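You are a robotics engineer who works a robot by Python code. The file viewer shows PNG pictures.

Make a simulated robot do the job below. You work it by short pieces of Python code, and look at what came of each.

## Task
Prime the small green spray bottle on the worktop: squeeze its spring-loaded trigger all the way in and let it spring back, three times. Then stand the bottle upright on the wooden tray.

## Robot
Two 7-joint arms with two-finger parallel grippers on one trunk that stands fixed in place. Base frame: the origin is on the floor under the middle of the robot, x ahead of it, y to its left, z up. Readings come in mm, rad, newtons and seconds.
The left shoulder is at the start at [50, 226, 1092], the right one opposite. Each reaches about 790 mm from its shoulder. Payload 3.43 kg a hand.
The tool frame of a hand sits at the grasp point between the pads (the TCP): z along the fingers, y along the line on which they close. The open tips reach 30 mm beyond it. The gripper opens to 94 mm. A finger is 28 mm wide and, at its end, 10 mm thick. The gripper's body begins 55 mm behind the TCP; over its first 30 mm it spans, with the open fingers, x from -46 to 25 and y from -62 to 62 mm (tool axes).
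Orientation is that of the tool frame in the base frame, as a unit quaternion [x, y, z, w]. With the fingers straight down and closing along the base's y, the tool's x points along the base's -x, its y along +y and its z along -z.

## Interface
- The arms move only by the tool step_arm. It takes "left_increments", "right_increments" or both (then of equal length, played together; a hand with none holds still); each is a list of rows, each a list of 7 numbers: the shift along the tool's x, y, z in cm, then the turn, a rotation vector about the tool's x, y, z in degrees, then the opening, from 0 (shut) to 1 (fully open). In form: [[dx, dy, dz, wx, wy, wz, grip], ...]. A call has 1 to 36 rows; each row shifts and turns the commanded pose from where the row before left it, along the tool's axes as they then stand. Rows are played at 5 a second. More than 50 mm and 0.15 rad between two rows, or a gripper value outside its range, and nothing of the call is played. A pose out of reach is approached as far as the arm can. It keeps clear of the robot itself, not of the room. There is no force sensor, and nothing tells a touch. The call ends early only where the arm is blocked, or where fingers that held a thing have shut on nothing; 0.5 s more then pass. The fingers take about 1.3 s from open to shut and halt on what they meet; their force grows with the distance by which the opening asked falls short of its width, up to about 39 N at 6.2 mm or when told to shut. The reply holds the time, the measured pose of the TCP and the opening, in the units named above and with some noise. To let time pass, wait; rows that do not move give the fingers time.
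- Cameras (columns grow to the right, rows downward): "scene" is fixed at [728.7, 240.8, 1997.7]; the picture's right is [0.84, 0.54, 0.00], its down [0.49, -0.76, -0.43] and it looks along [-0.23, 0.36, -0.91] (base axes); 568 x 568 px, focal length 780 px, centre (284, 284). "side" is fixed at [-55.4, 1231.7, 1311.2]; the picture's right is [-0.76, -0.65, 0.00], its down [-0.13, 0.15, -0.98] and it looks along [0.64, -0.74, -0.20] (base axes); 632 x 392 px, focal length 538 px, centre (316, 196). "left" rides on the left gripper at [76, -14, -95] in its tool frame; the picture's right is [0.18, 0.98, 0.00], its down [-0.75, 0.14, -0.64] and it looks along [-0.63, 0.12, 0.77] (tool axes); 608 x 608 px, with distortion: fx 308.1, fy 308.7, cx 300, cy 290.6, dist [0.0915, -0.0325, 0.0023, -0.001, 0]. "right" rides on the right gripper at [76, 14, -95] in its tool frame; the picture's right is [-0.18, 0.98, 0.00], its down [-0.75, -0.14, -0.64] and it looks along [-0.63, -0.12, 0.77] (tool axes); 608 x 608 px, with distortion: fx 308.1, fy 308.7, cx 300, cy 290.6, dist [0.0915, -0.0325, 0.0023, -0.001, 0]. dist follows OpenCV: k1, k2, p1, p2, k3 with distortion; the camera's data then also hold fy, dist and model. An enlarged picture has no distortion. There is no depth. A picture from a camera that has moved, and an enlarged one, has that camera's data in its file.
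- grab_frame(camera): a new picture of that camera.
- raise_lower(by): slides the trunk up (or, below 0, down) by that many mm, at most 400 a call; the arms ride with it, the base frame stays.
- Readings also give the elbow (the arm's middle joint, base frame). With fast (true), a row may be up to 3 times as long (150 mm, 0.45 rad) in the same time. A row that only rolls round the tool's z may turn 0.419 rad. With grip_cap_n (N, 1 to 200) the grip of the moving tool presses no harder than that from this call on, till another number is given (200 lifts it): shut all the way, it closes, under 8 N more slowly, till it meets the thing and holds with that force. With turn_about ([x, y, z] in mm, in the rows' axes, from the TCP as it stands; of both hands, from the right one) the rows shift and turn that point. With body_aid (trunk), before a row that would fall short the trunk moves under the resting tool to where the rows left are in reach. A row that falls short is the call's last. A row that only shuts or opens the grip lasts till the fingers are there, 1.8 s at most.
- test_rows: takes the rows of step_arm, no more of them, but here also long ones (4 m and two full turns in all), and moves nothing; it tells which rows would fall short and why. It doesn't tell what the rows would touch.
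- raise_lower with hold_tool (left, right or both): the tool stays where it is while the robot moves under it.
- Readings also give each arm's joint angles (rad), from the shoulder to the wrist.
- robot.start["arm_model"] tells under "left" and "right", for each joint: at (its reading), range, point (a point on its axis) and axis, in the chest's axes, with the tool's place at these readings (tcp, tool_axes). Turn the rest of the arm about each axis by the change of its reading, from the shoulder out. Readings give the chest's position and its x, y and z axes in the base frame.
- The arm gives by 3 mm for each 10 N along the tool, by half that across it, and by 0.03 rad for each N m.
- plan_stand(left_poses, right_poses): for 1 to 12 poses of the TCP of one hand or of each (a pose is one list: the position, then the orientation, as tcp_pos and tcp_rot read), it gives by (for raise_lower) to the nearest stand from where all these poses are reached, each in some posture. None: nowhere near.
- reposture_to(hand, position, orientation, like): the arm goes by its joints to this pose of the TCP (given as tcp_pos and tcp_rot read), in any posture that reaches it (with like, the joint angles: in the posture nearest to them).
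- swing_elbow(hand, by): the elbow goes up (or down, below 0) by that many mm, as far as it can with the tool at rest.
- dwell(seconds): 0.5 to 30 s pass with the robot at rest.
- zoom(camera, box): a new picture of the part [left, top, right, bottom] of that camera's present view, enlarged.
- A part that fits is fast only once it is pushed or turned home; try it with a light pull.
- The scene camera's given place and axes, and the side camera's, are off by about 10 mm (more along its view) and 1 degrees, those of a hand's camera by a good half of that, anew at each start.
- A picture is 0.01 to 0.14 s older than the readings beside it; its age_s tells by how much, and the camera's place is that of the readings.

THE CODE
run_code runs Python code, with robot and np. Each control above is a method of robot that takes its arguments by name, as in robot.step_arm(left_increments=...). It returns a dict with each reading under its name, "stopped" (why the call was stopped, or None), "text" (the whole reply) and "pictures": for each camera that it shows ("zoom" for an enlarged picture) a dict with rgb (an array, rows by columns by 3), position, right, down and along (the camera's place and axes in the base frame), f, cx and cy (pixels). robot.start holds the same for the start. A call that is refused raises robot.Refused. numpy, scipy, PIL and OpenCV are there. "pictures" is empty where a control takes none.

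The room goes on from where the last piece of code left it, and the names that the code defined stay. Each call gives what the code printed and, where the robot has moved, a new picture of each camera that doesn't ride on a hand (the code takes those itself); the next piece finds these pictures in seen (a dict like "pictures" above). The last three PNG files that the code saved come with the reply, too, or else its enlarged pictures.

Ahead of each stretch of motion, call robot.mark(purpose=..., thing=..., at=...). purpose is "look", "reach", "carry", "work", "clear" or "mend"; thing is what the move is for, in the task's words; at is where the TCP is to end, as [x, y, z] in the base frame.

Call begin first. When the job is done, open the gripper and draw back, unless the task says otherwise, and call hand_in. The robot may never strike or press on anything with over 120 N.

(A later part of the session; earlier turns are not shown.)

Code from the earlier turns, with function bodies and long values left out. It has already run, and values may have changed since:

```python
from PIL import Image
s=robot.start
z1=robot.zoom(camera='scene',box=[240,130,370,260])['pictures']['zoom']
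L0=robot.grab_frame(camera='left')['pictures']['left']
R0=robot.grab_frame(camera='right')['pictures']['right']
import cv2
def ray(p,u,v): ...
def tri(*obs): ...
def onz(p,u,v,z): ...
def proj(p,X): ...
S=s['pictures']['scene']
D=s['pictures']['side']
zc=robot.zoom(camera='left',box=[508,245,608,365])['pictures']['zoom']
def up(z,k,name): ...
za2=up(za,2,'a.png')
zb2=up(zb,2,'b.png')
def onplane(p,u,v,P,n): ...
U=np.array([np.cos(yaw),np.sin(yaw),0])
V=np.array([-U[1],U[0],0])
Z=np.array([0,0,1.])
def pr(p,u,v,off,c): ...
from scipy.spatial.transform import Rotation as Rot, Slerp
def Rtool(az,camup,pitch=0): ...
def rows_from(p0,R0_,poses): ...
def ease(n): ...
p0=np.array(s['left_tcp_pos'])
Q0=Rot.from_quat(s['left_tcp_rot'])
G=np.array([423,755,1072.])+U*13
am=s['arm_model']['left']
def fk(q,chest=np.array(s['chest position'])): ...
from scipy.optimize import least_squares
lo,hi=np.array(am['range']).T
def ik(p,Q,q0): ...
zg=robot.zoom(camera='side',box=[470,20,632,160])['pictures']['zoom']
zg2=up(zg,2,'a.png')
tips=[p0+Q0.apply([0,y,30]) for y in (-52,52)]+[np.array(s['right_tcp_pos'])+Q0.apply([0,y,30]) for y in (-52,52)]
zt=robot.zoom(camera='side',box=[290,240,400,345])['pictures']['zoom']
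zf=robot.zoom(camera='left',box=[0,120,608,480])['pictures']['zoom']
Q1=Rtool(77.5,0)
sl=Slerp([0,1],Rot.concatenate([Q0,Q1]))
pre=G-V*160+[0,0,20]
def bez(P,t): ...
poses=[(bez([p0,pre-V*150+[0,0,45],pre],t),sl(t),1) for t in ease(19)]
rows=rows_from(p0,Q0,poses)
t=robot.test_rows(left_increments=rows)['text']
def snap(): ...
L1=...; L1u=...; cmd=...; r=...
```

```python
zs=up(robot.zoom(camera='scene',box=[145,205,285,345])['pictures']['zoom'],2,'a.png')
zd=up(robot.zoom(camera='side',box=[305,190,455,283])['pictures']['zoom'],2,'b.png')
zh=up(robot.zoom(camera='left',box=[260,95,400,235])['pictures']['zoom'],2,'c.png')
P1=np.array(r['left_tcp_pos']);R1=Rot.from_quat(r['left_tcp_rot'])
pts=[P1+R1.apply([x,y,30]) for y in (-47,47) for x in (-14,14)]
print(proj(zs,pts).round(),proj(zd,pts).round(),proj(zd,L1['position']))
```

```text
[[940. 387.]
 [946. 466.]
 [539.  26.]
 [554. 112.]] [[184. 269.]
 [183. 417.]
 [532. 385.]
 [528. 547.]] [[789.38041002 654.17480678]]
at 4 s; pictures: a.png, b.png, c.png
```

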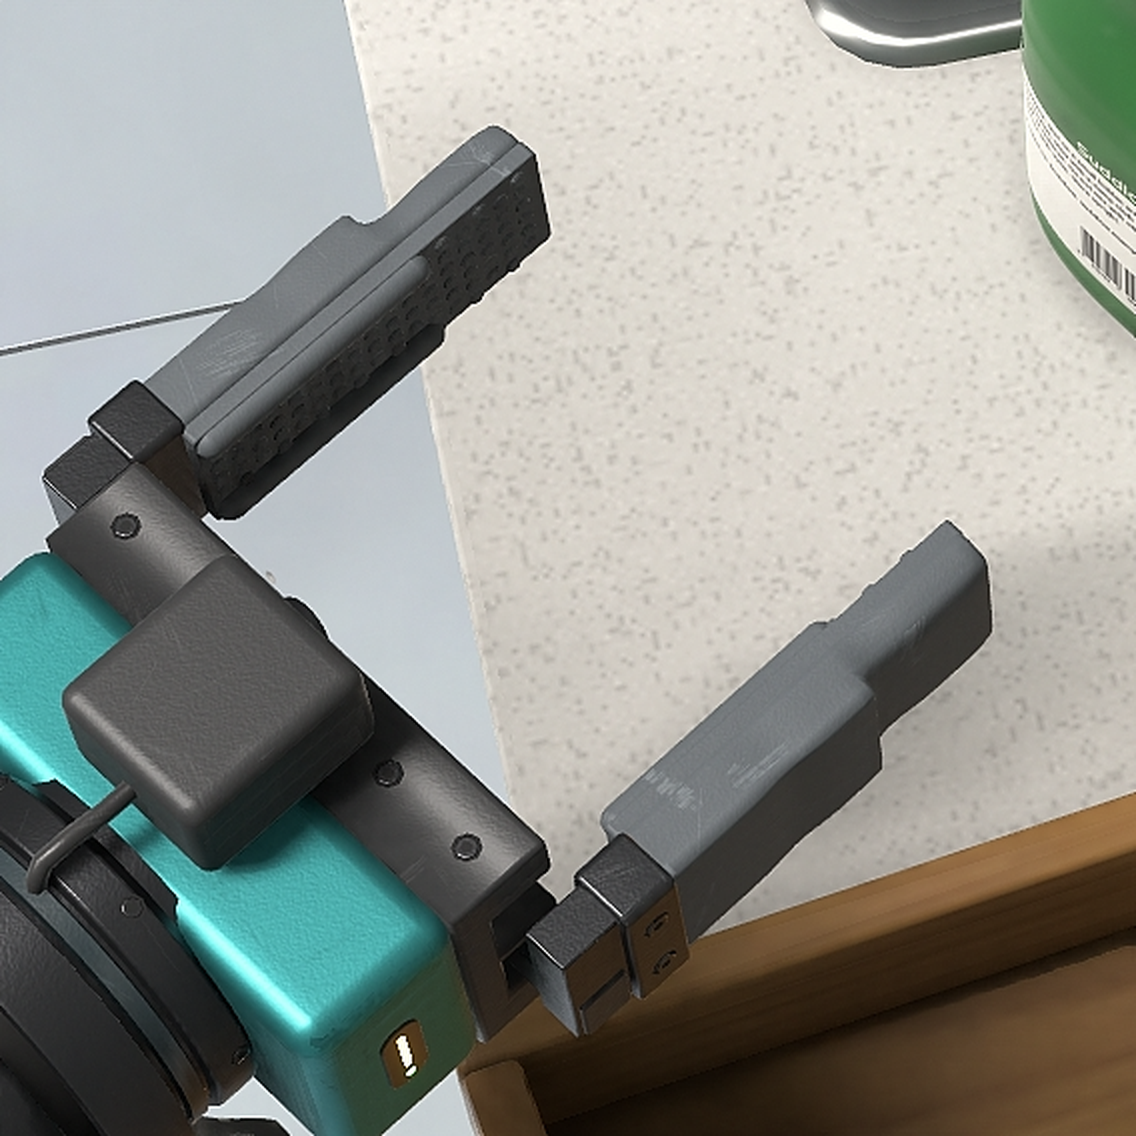

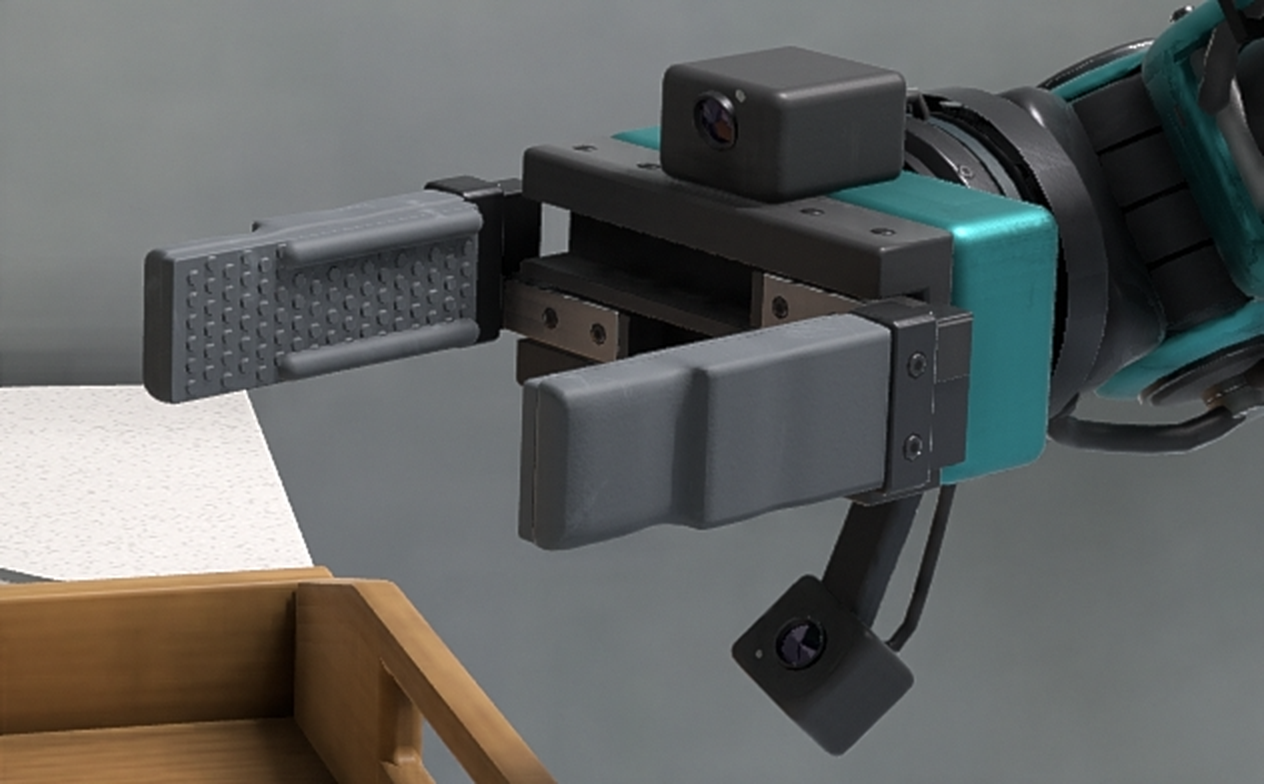

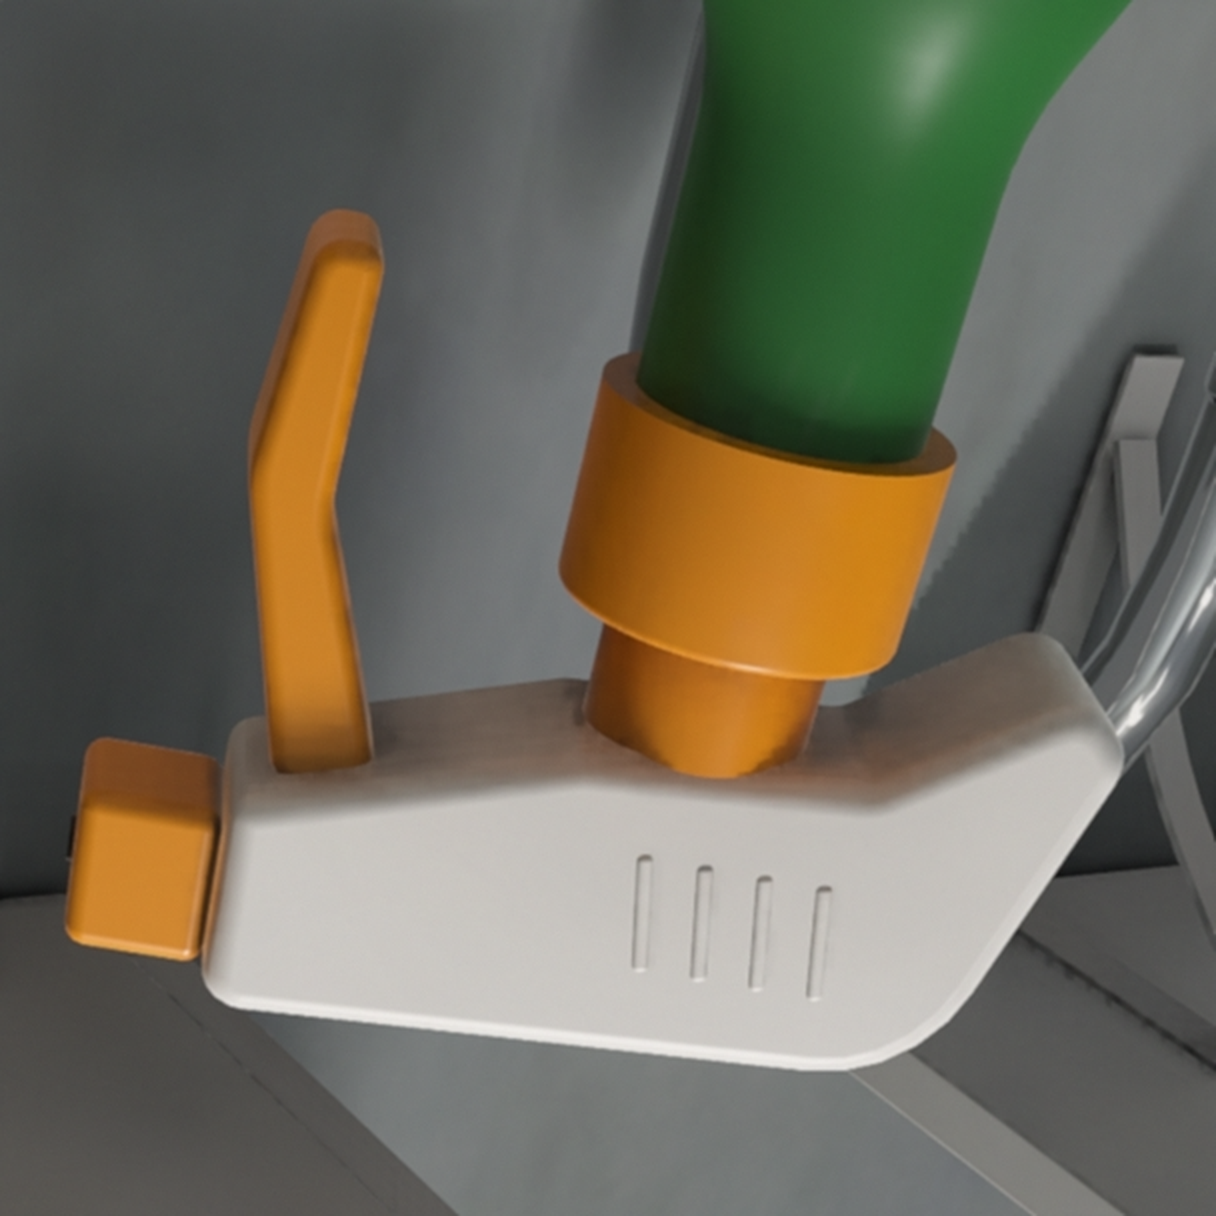

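```python
def adj(p,x):
    B=np.stack([p['right'],p['down'],p['along']],1);q=dict(p)
    q['position']=p['position']+B@x[:3];B2=B@Rot.from_rotvec(np.radians(x[3:])).as_matrix()
    q['right'],q['down'],q['along']=B2.T;return q
# camera ids 0 scene,1 side,2 left
known=[(0,zs,(P1,R1),(-1,-1),(948,520)),(0,zs,(P1,R1),(-1,1),(534,152)),(0,zs,(P1,R1),(1,1),(551,234)),
(1,zd,(P1,R1),(-1,-1),(172,255)),(1,zd,(P1,R1),(1,-1),(172,403)),(1,zd,(P1,R1),(-1,1),(523,380)),(1,zd,(P1,R1),(1,1),(519,538)),
(2,L1u,(P1,R1),(1,-1),(411,428)),(2,L1u,(P1,R1),(-1,-1),(413,530)),(2,L1u,(P1,R1),(1,1),(845,501)),(2,L1u,(P1,R1),(-1,1),(797,590))]
feat={'rib1t':[(0,za2,289,362),(2,zh,814,998)],'rib4t':[(0,za2,420,476),(2,zh,639,969)],
'rib1b':[(0,za2,311,448),(2,zh,824,888)],'rib4b':[(0,za2,441,561),(2,zh,645,857)],
'ridgeb':[(0,za2,319,173),(1,zb2,731,204)],'ridgef':[(0,za2,810,572),(1,zb2,412,38)],
'ctop':[(0,za2,495,590),(1,zb2,609,537),(2,zh,729,597)],'cbot':[(0,za2,497,688),(1,zb2,609,692),(2,zh,780,412)],
'lab1':[(0,z1,265,535),(2,zc,290,326)],'lab2':[(0,z1,207,502),(2,zc,344,286)],'lab3':[(0,z1,168,449),(2,zc,416,265)]}
names=list(feat)
def bundle():
    names=list(feat)
    X0=[tri(*[o[1:] for o in feat[n]])[0] for n in names]
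    def dist(p,u,v,X):
        o,d=ray(p,u,v);w=X-o;return w-d*(w@d)
    def f(x):
        c=x[:18].reshape(3,6);hw,tz=x[18:20];X=x[20:].reshape(-1,3);res=[]
        res+=list(c[0]/[8,8,14,.8,.8,.8])+list(c[1]/[8,8,14,.8,.8,.8])+list(c[2]/[5,5,8,.5,.5,.5])+[(hw-48)/1,(tz-30)/1]
        for k,p,(P,R),(sx,sy),uv in known:res+=list(dist(adj(p,c[k]),*uv,P+R.apply([sx*13.8,sy*hw,tz]))/0.6)
        for n,Y in zip(names,X):
            for k,p,u,v in feat[n]:res+=list(dist(adj(p,c[k]),u,v,Y)/(1.5 if 'lab' in n else 0.5))
        return np.array(res)
    R_=least_squares(f,np.r_[np.zeros(18),48,30,np.ravel(X0)])
    c=R_.x[:18].reshape(3,6);print(c.round(2),R_.x[18:20],R_.cost)
    return c,dict(zip(names,R_.x[20:].reshape(-1,3)))
C,F=bundle()
for n in F:print(n,F[n].round(1))
d=F['ridgef']-F['ridgeb'];yaw=np.arctan2(d[1],d[0]);print(np.degrees(yaw))
U=np.array([np.cos(yaw),np.sin(yaw),0]);V=np.array([-U[1],U[0],0])
c0=(F['ctop']+F['cbot'])/2
def rect(p,off,name,c=None,ur=(-60,70),zr=(1010,1140),k=8):
    c=c0 if c is None else c
    us=np.arange(ur[0],ur[1],1/k);zs_=np.arange(zr[1],zr[0],-1/k);uu,zz=np.meshgrid(us,zs_)
    X=np.array([c[0],c[1],0])+V*off+uu.reshape(-1,1)*U+zz.reshape(-1,1)*Z
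    uv=proj(p,X).reshape(*uu.shape,2).astype(np.float32)-0.5
    im=cv2.remap(p['rgb'],uv[...,0],uv[...,1],cv2.INTER_CUBIC)
    for u in range(ur[0],ur[1],10):
        x=(u-ur[0])*k;cv2.line(im,(x,0),(x,im.shape[0]),(0,200,255),1);cv2.putText(im,str(u),(x+2,14),0,.5,(255,255,0),1)
    for z in range(zr[0],zr[1],10):
        y=(zr[1]-z)*k;cv2.line(im,(0,y),(im.shape[1],y),(0,200,255),1);cv2.putText(im,str(z),(2,y-2),0,.5,(255,255,0),1)
    if name:Image.fromarray(im).save(name)
    return im
zw=robot.zoom(camera='left',box=[240,40,440,240])['pictures']['zoom']
rect(adj(zw,C[2]),0,'a.png');rect(adj(zw,C[2]),-7.5,'b.png');
```

```text
[[-0.01 -5.8   4.18  0.8  -0.05  0.44]
 [-1.3  -4.57 -7.35 -0.43  0.17 -0.26]
 [-5.52 -6.43  1.02 -0.09 -0.12  0.02]] [48.10042095 29.9069877 ] 5.85780598063978
rib1t [ 390.8  764.1 1123. ]
rib4t [ 408.3  759.6 1123. ]
rib1b [ 393.4  763.5 1111.6]
rib4b [ 410.8  759.  1111.7]
ridgeb [ 385.4  777.6 1133.4]
ridgef [ 449.4  761.6 1136.7]
ctop [ 409.8  771.3 1090.3]
cbot [ 409.9  771.4 1073.3]
lab1 [436.6 747.4 924. ]
lab2 [413.1 745.9 929.3]
lab3 [393.6 751.1 939.6]
-14.107037634600932
at 4 s; pictures: a.png, b.png
```

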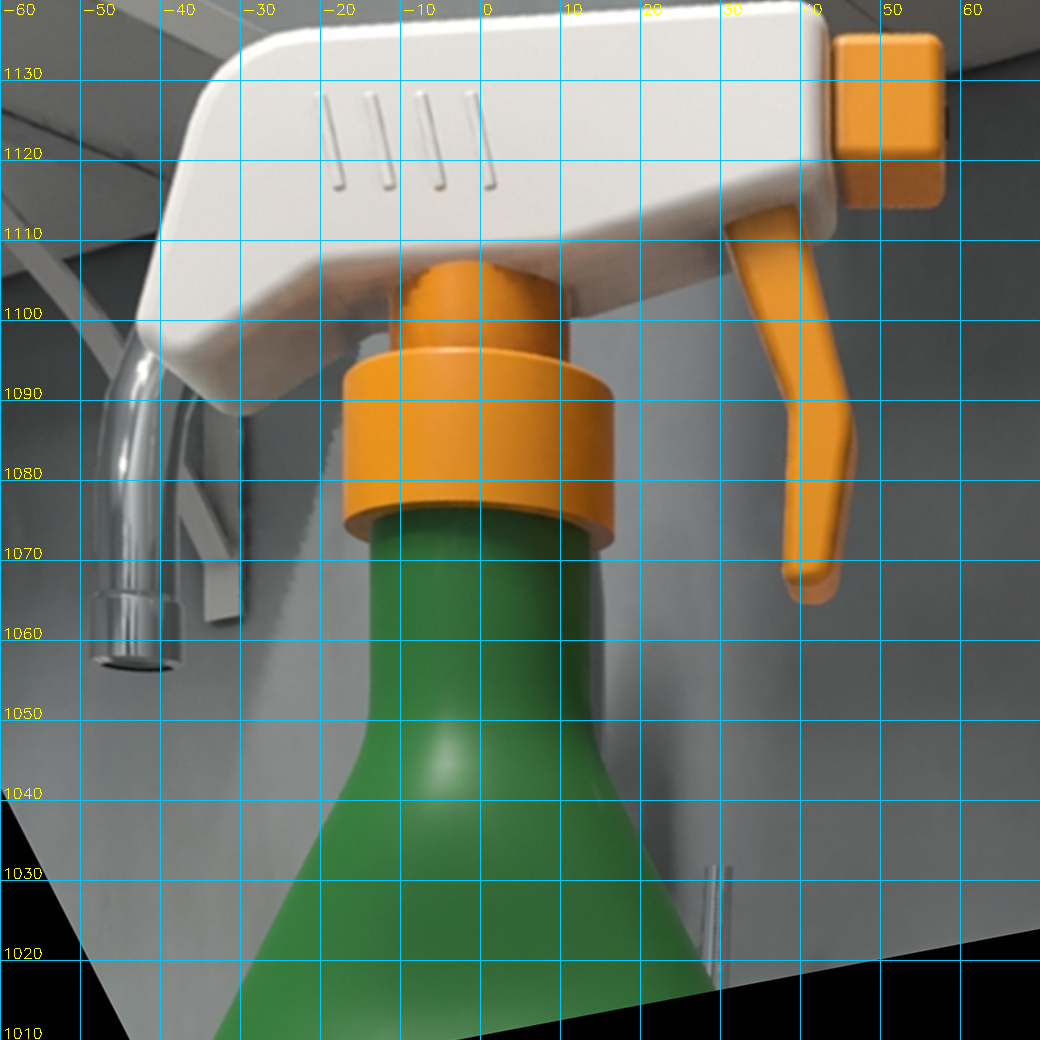

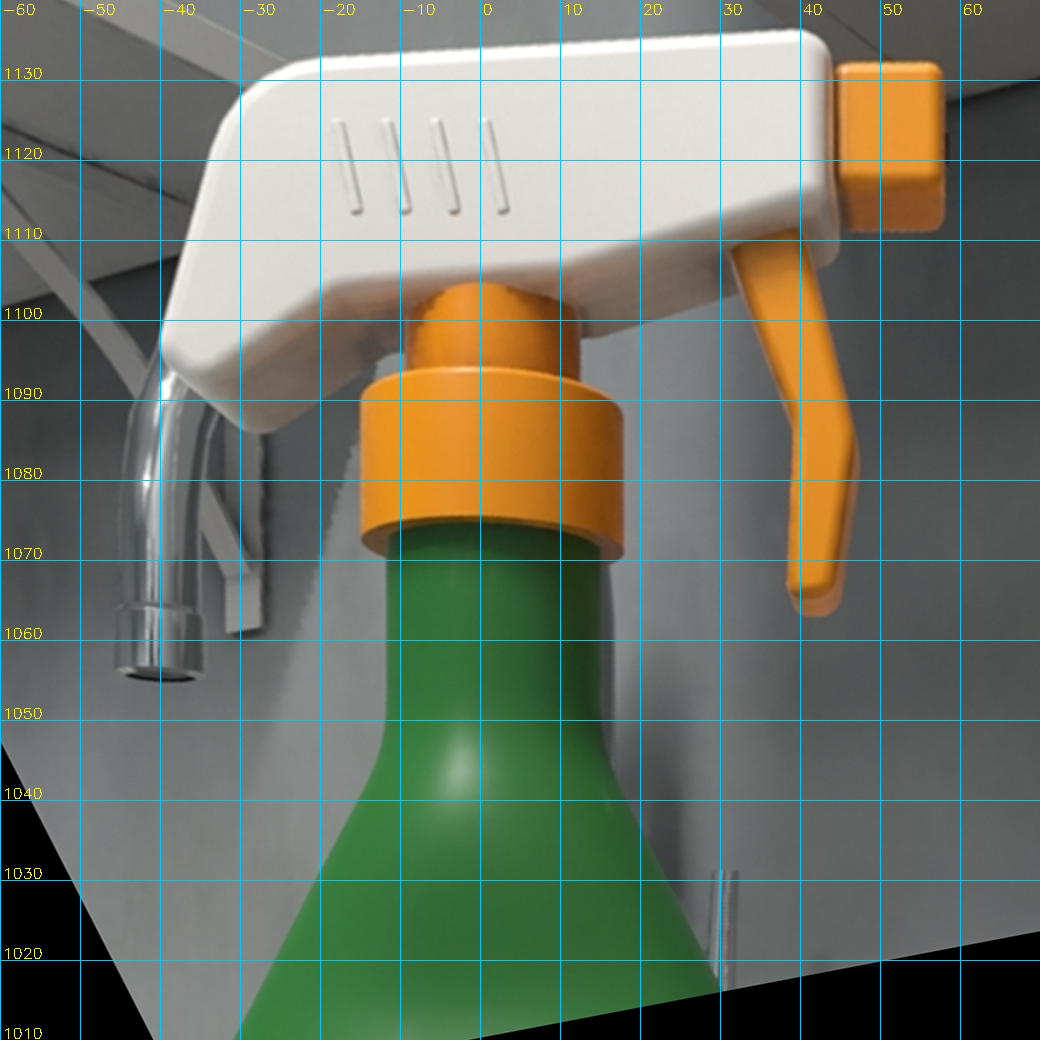

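```python
Sa,Da=adj(S,C[0]),adj(D,C[1])
print('tray',tri((Sa,201,332),(Da,383,308)),tri((Sa,439,252),(Da,142,325)),tri((Sa,260,508),(Da,343,257)),tri((Sa,520,411),(Da,158,267)))
az=np.degrees(yaw)+90;Q2=Rtool(az,0)
def bp(u,v,z):return np.array([c0[0],c0[1],0])+U*u+V*v+Z*z
gcmd=1.0
def play(poses,**kw):
    global cmd,gcmd,r
    rows=rows_from(*cmd,poses)
    r=robot.step_arm(left_increments=rows,**kw)
    cmd=(np.array(poses[-1][0],float),poses[-1][1]);gcmd=poses[-1][2]
    print('t',r['time_s'],'stopped',r['stopped'],'pos',r['left_tcp_pos'],'err',(np.array(r['left_tcp_pos'])-cmd[0]).round(1),'rot err',(cmd[1].inv()*Rot.from_quat(r['left_tcp_rot'])).as_rotvec(degrees=True).round(2),'w',r['left_grip_width'])
    return r
p2=bp(14.75,-55,1072.5);sl=Slerp([0,1],Rot.concatenate([Q1,Q2]))
poses=[(bez([cmd[0],p2-V*45,p2],t),sl(t),1-t*(1-78/94)) for t in ease(7)]
robot.mark(purpose='reach',thing='trigger of the green spray bottle',at=bp(14.75,-14,1072).tolist())
play(poses)
zh2=robot.zoom(camera='left',box=[190,90,470,370])['pictures']['zoom'];zh2u=up(zh2,2,'a.png')
rect(adj(zh2,C[2]),0,'b.png');
zd2=up(robot.zoom(camera='side',box=[235,205,385,298])['pictures']['zoom'],2,'c.png')
```

```text
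tray (array([391.2, 545.6, 955.7]), [0.1, 0.1]) (array([622.5, 841.6, 959.2]), [0.3, 0.3]) (array([598.5, 383.4, 955.5]), [1.0, 1.0]) (array([829. , 679.5, 958.2]), [0.9, 0.9])
t 6.1 stopped None pos [411.3, 716.1, 1072.7] err [0.5 1.7 0.2] rot err [-0.15 -0.05  0.06] w 79.6
at 6 s; pictures: scene, side, a.png, b.png, c.png
```

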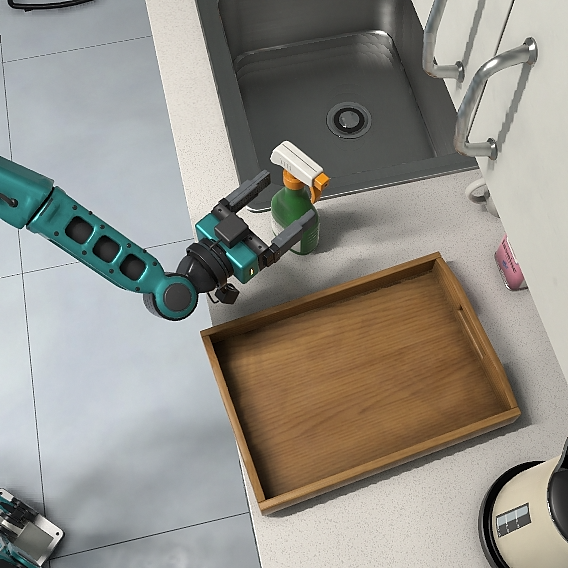

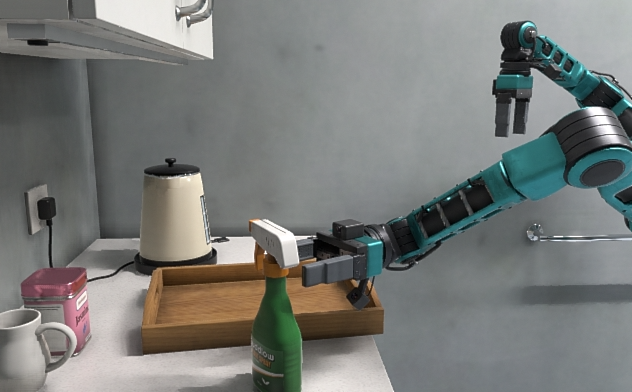

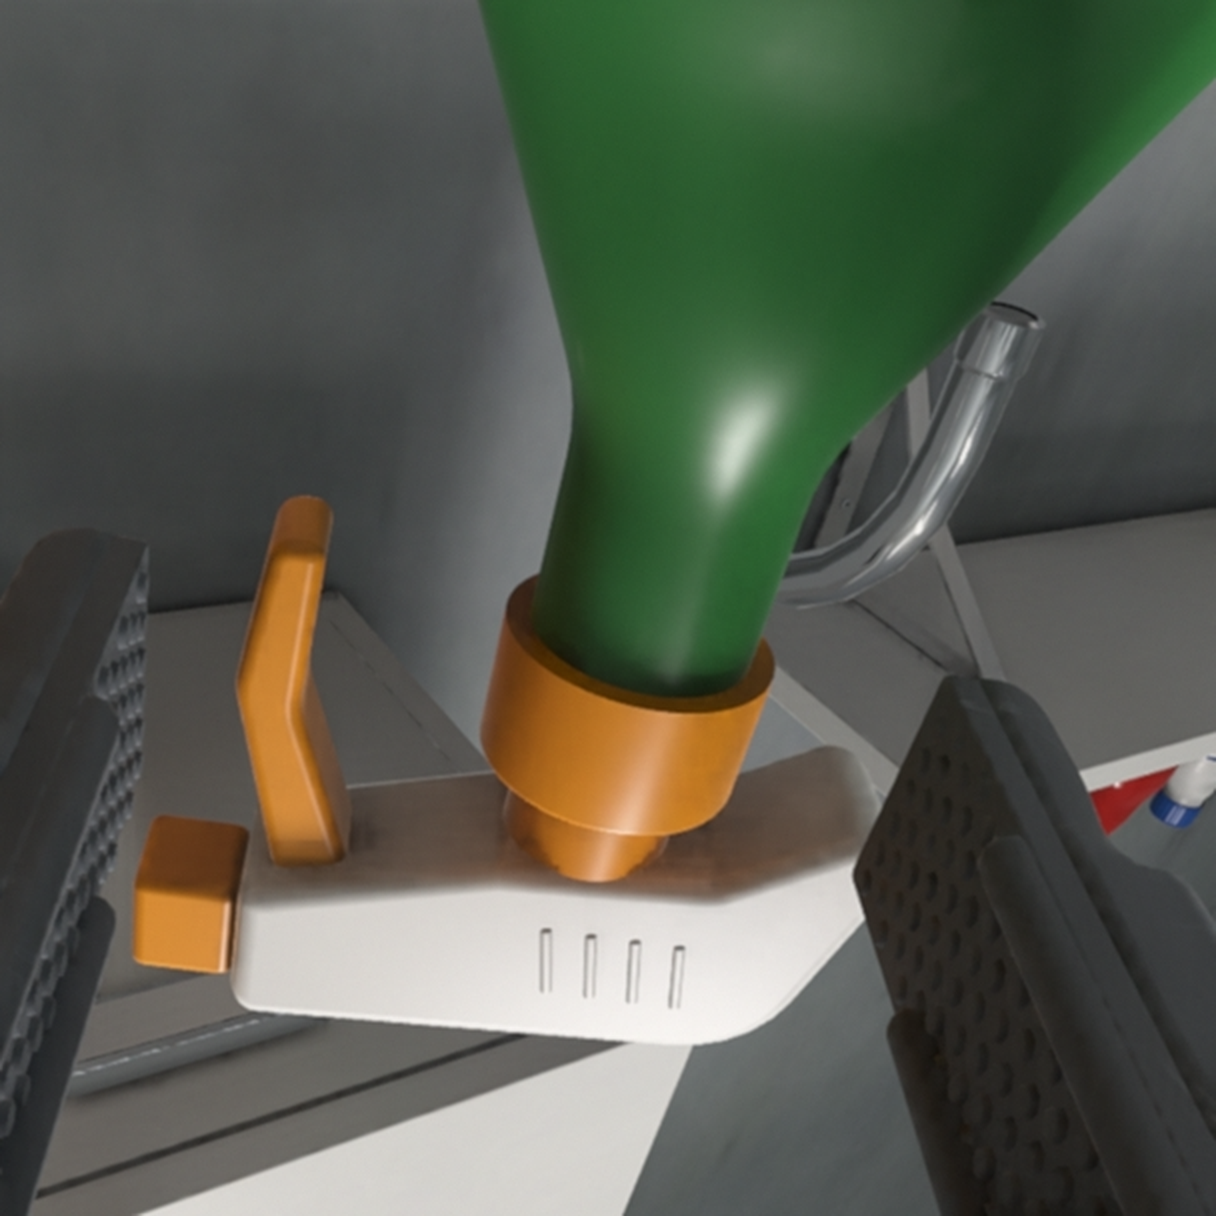

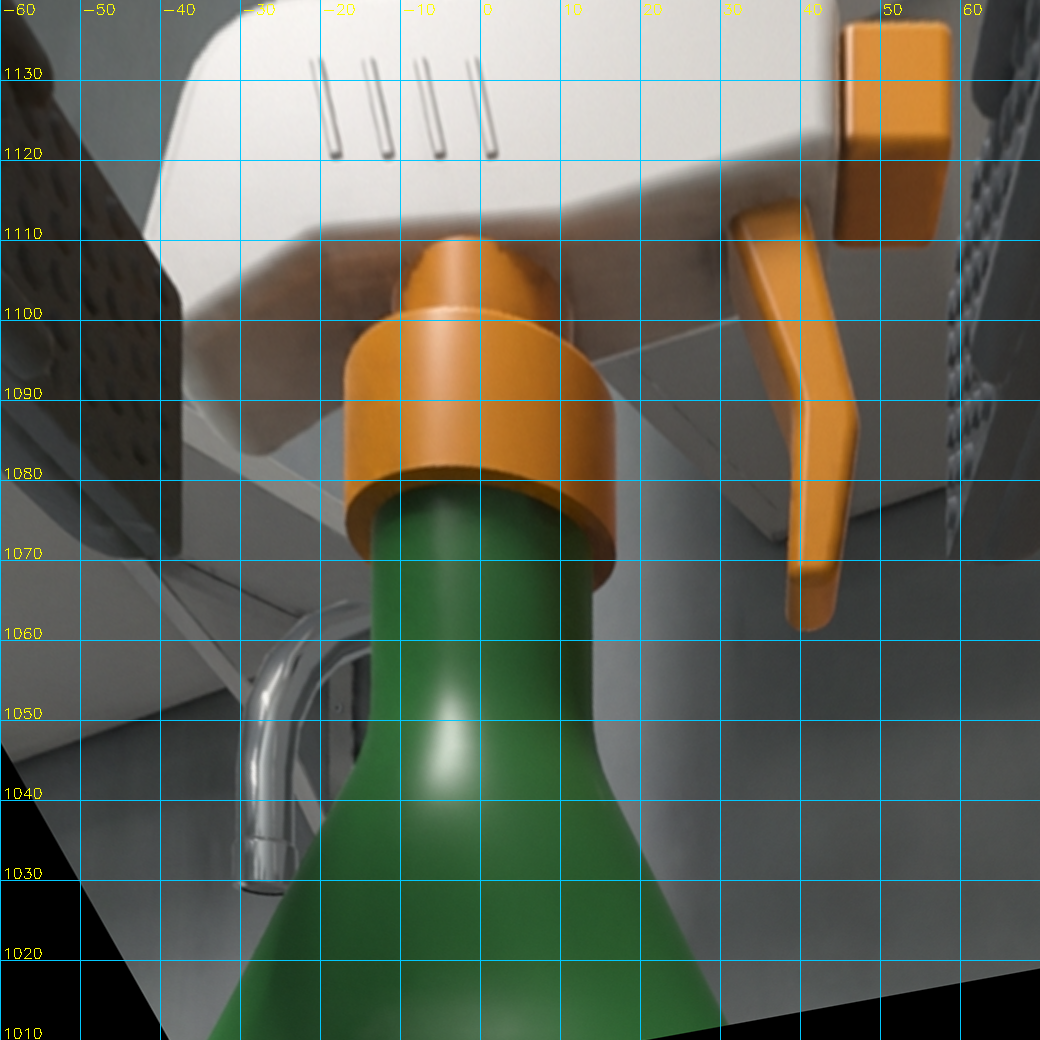

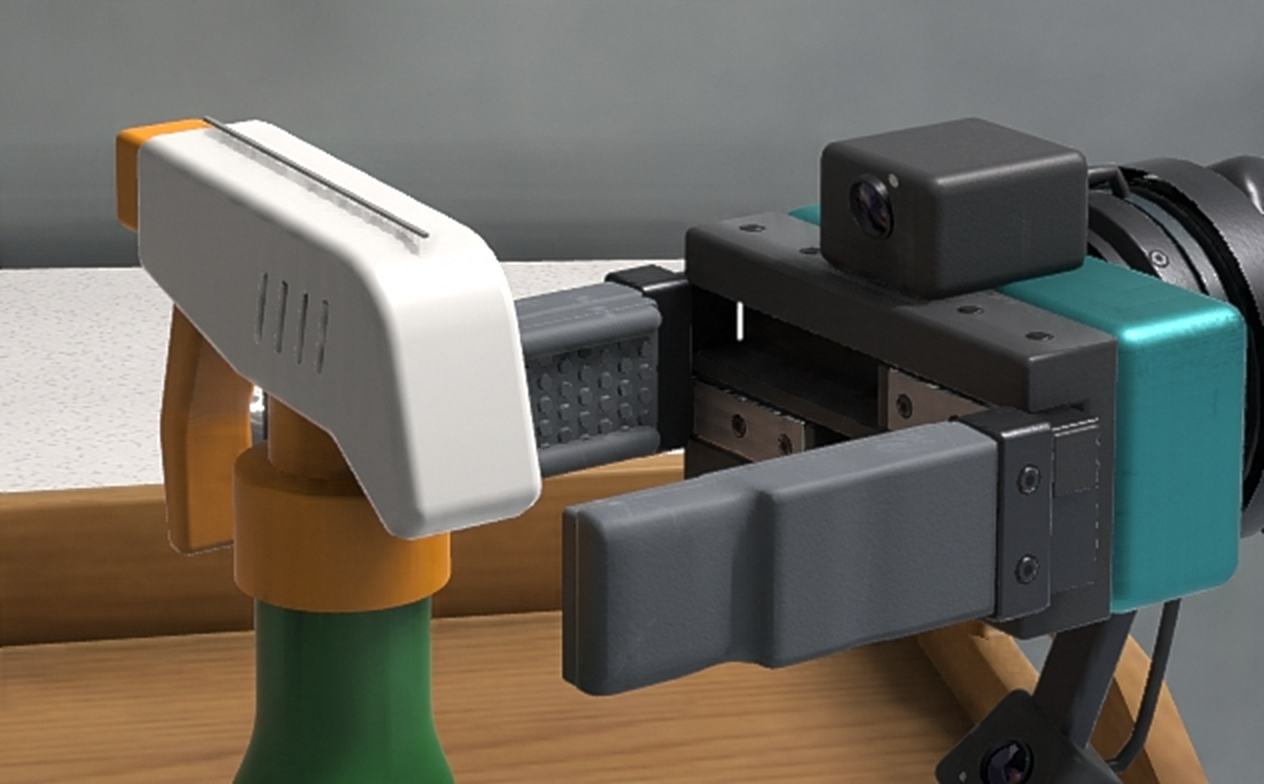

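```python
VV=-15;ZZ=1071.0
pa=cmd[0];pb=bp(14.75,VV,ZZ)
poses=[(pa+(pb-pa)*t,Q2,w/94) for t,w in zip(ease(5),[78,78,75,71,67])]
play(poses)
robot.mark(purpose='work',thing='trigger of the green spray bottle',at=bp(8.3,VV,ZZ).tolist())
sq=[(63,14.75),(59,13.6),(55,12),(51,10.3),(47,9),(43,8.3),(43,8.3)]
play([(bp(u,VV,ZZ),Q2,w/94) for w,u in sq])
def look():
    global zh3,zd3,zs3
    zh3=robot.zoom(camera='left',box=[190,150,470,430])['pictures']['zoom']
    rect(adj(zh3,C[2]),0,'b.png')
    zs3=up(robot.zoom(camera='scene',box=[245,125,345,225])['pictures']['zoom'],2,'a.png')
    zd3=up(robot.zoom(camera='side',box=[235,205,385,298])['pictures']['zoom'],2,'c.png')
look()
```

```text
t 7.4 stopped None pos [420.4, 753.9, 1071.3] err [-0.1  0.7  0.3] rot err [-0.03 -0.04  0.18] w 67.2
t 9.6 stopped None pos [415.2, 755.8, 1071.4] err [1.  1.  0.4] rot err [0.14 0.   0.  ] w 52.4
at 10 s; pictures: scene, side, b.png, a.png, c.png
```

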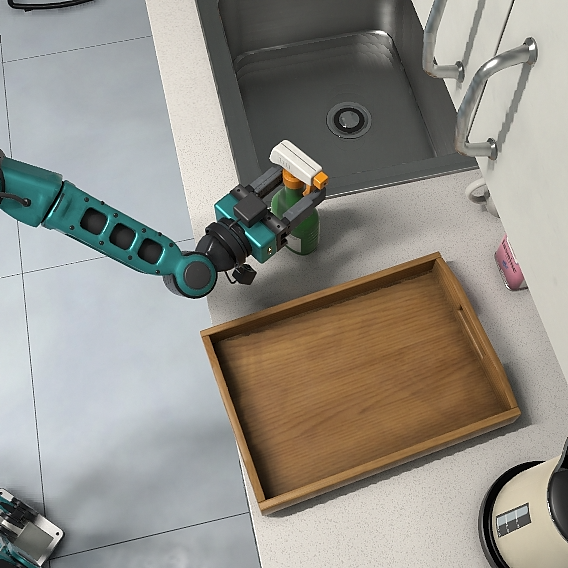

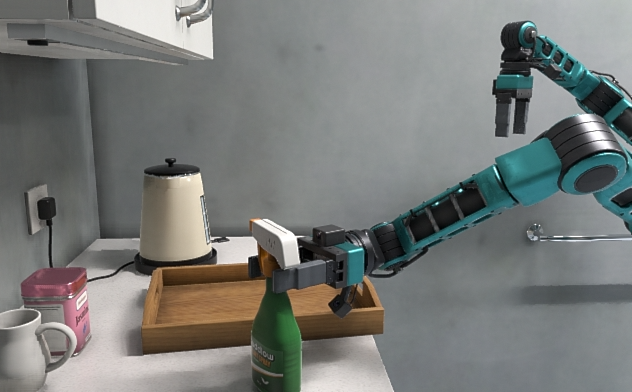

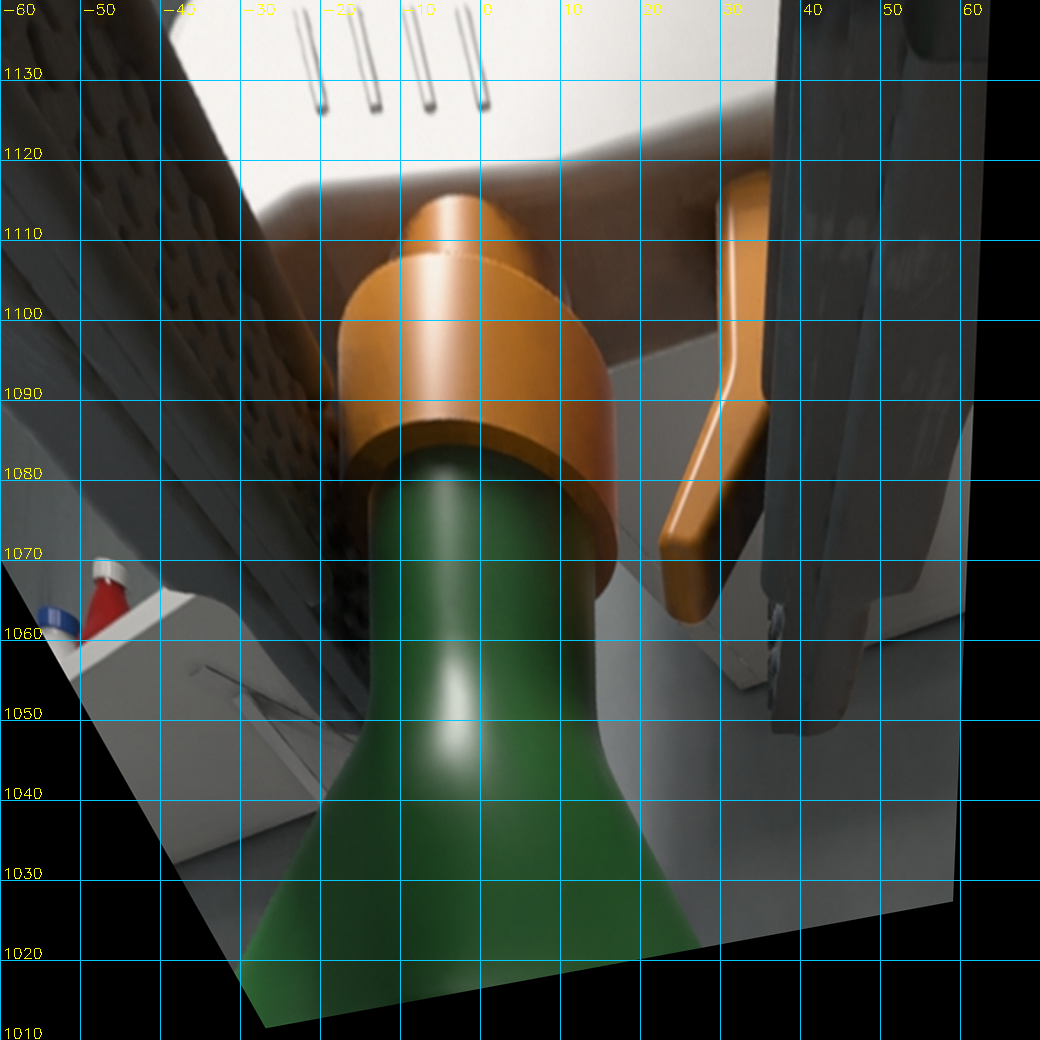

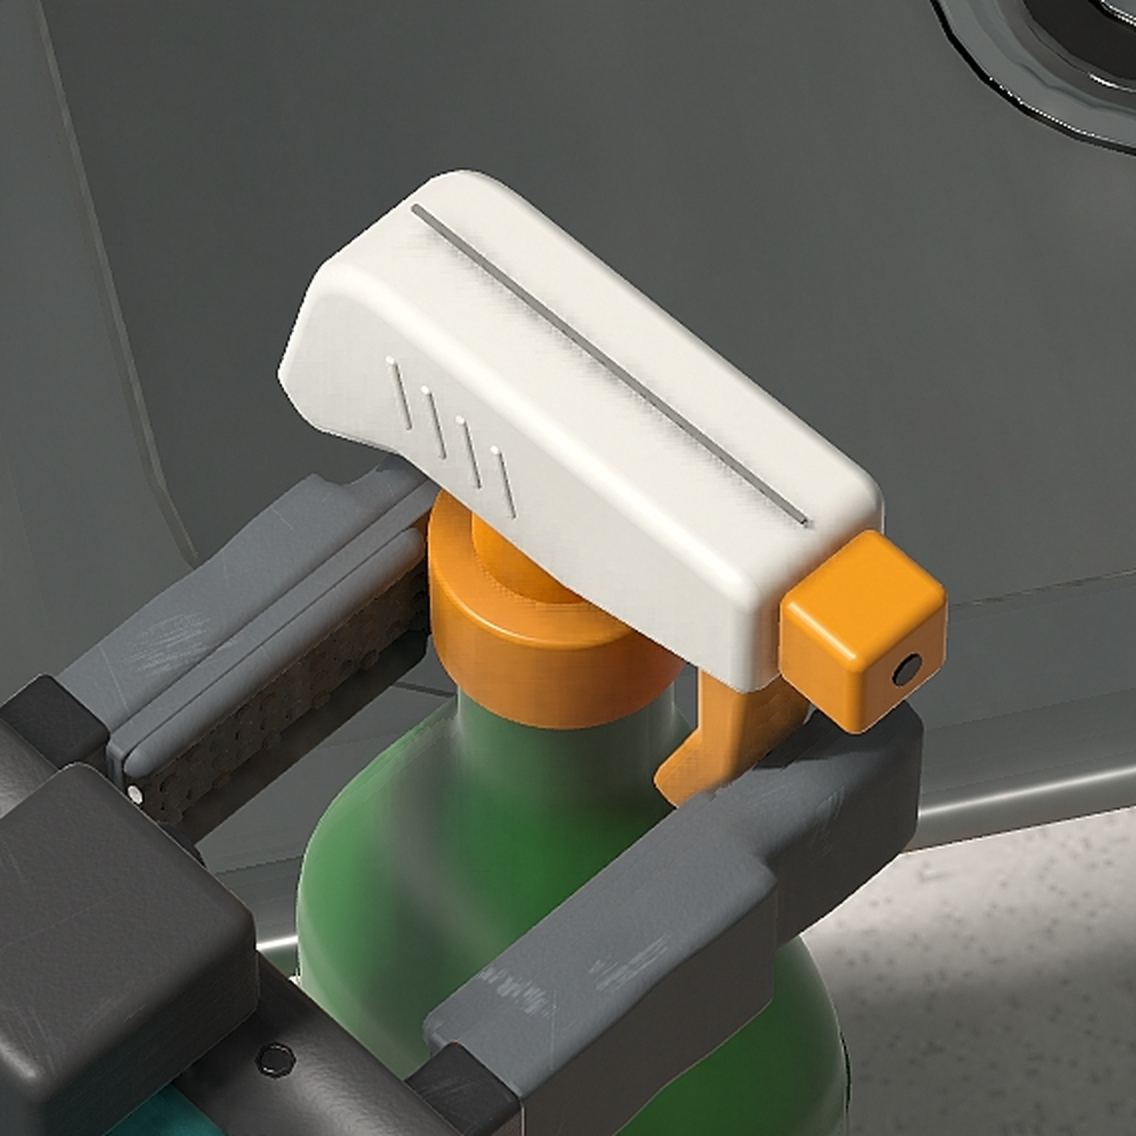

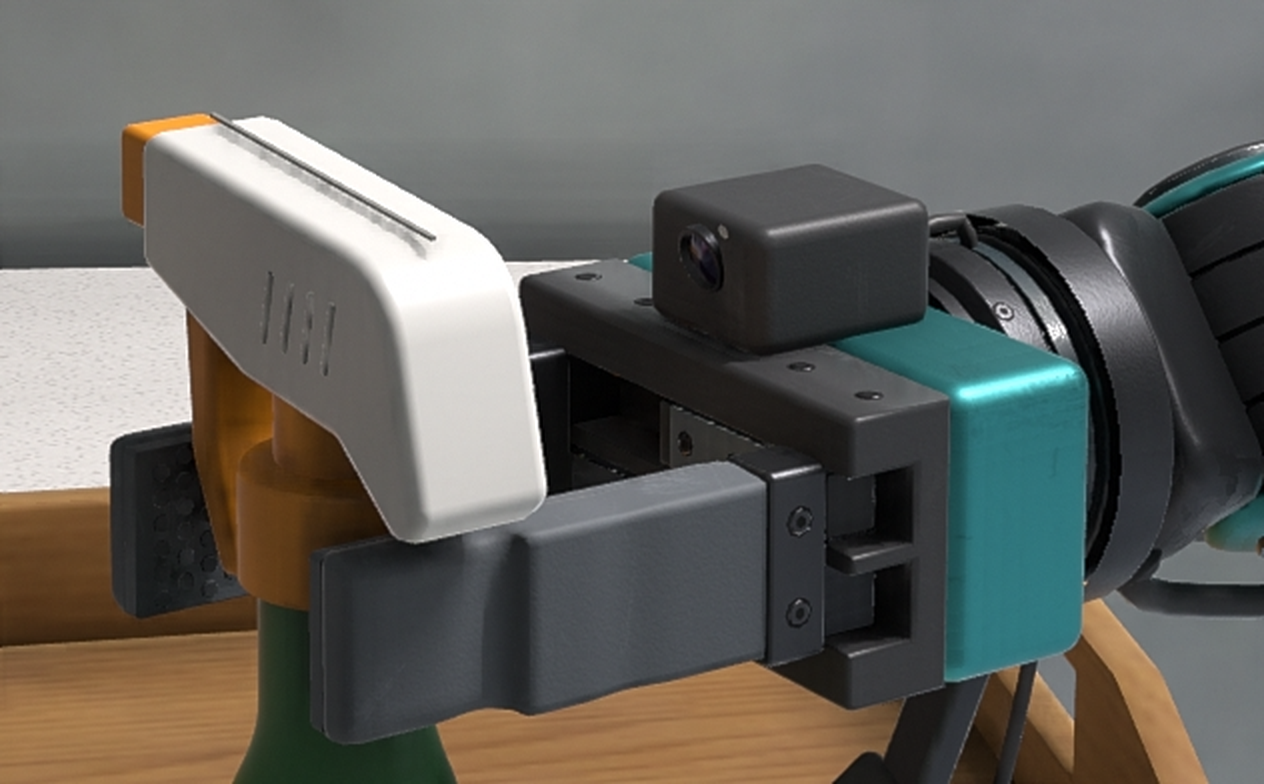

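```python
def trig():
    z=robot.zoom(camera='left',box=[190,200,370,380])['pictures']['zoom']
    return rect(adj(z,C[2]),0,None,ur=(0,60),zr=(1050,1120),k=10)
t_full=trig()
play([(bp(8.8,VV,ZZ),Q2,48.6/94)])
t_60=trig()
Image.fromarray(np.hstack([t_full,t_60])).save('a.png')
```

```text
t 10.2 stopped None pos [415.0, 754.5, 1071.8] err [ 0.3 -0.2  0.8] rot err [ 0.26 -0.11  0.01] w 52.7
at 10 s; pictures: scene, side, a.png
```

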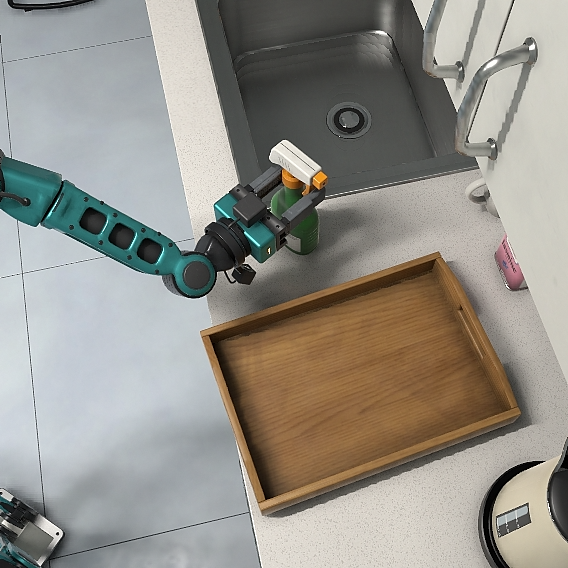

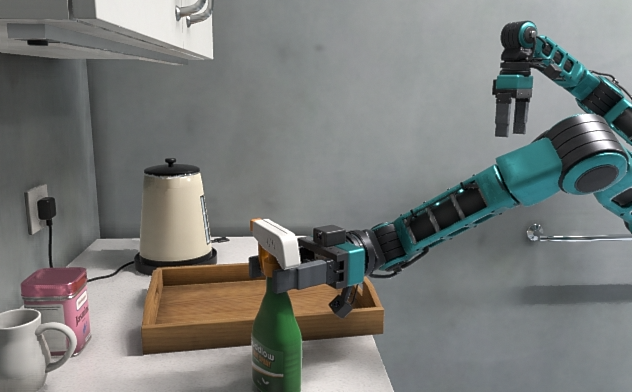

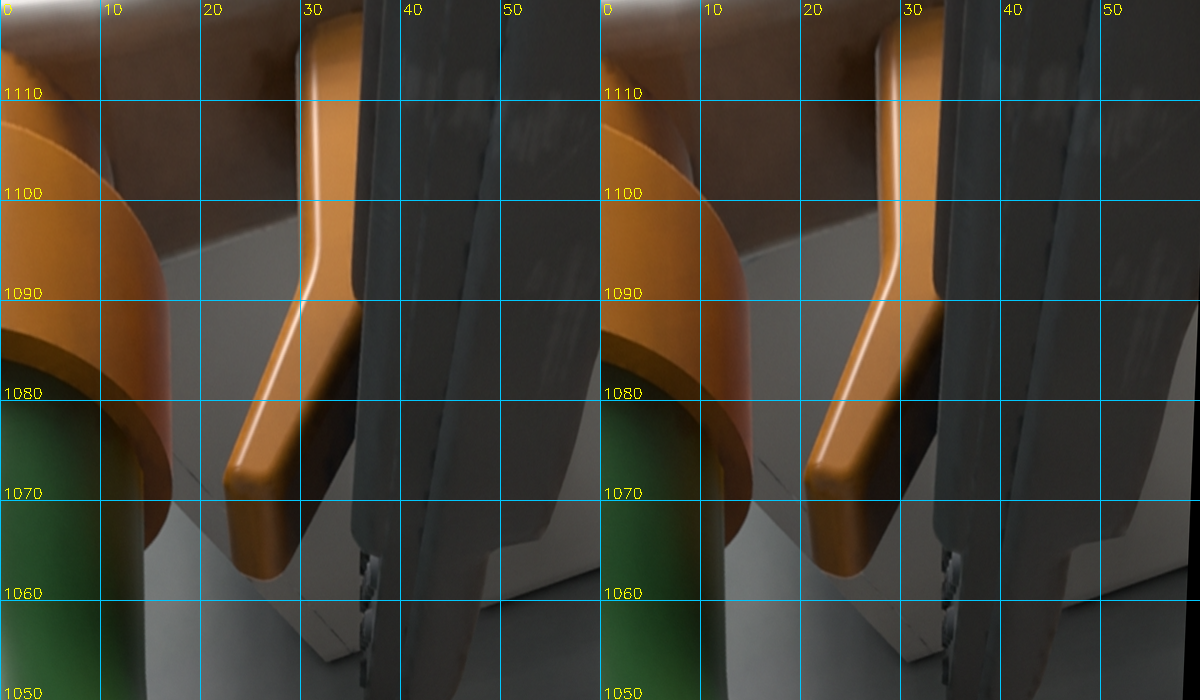

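```python
g=robot.grab_frame(camera='left')['pictures']['left']
off=R1.inv().apply(L1['position']-P1);pp=g['position']-Q2.apply(off);print('tcp now u,v,z',(pp-c0)@U,(pp-c0)@V,pp[2])
robot.mark(purpose='work',thing='trigger of the green spray bottle',at=bp(14.75,VV,ZZ).tolist())
rel=[(56,11),(60,13),(64,14.5),(68,14.75),(68,14.75)]
play([(bp(u,VV,ZZ),Q2,w/94) for w,u in rel])
look()
```

```text
tcp now u,v,z 8.095543587730047 -13.121930133422959 1071.0295301476588
t 11.3 stopped None pos [420.1, 755.3, 1071.1] err [-0.4  2.1  0.1] rot err [0.03 0.14 0.21] w 67.7
at 11 s; pictures: scene, side, b.png, a.png, c.png
```

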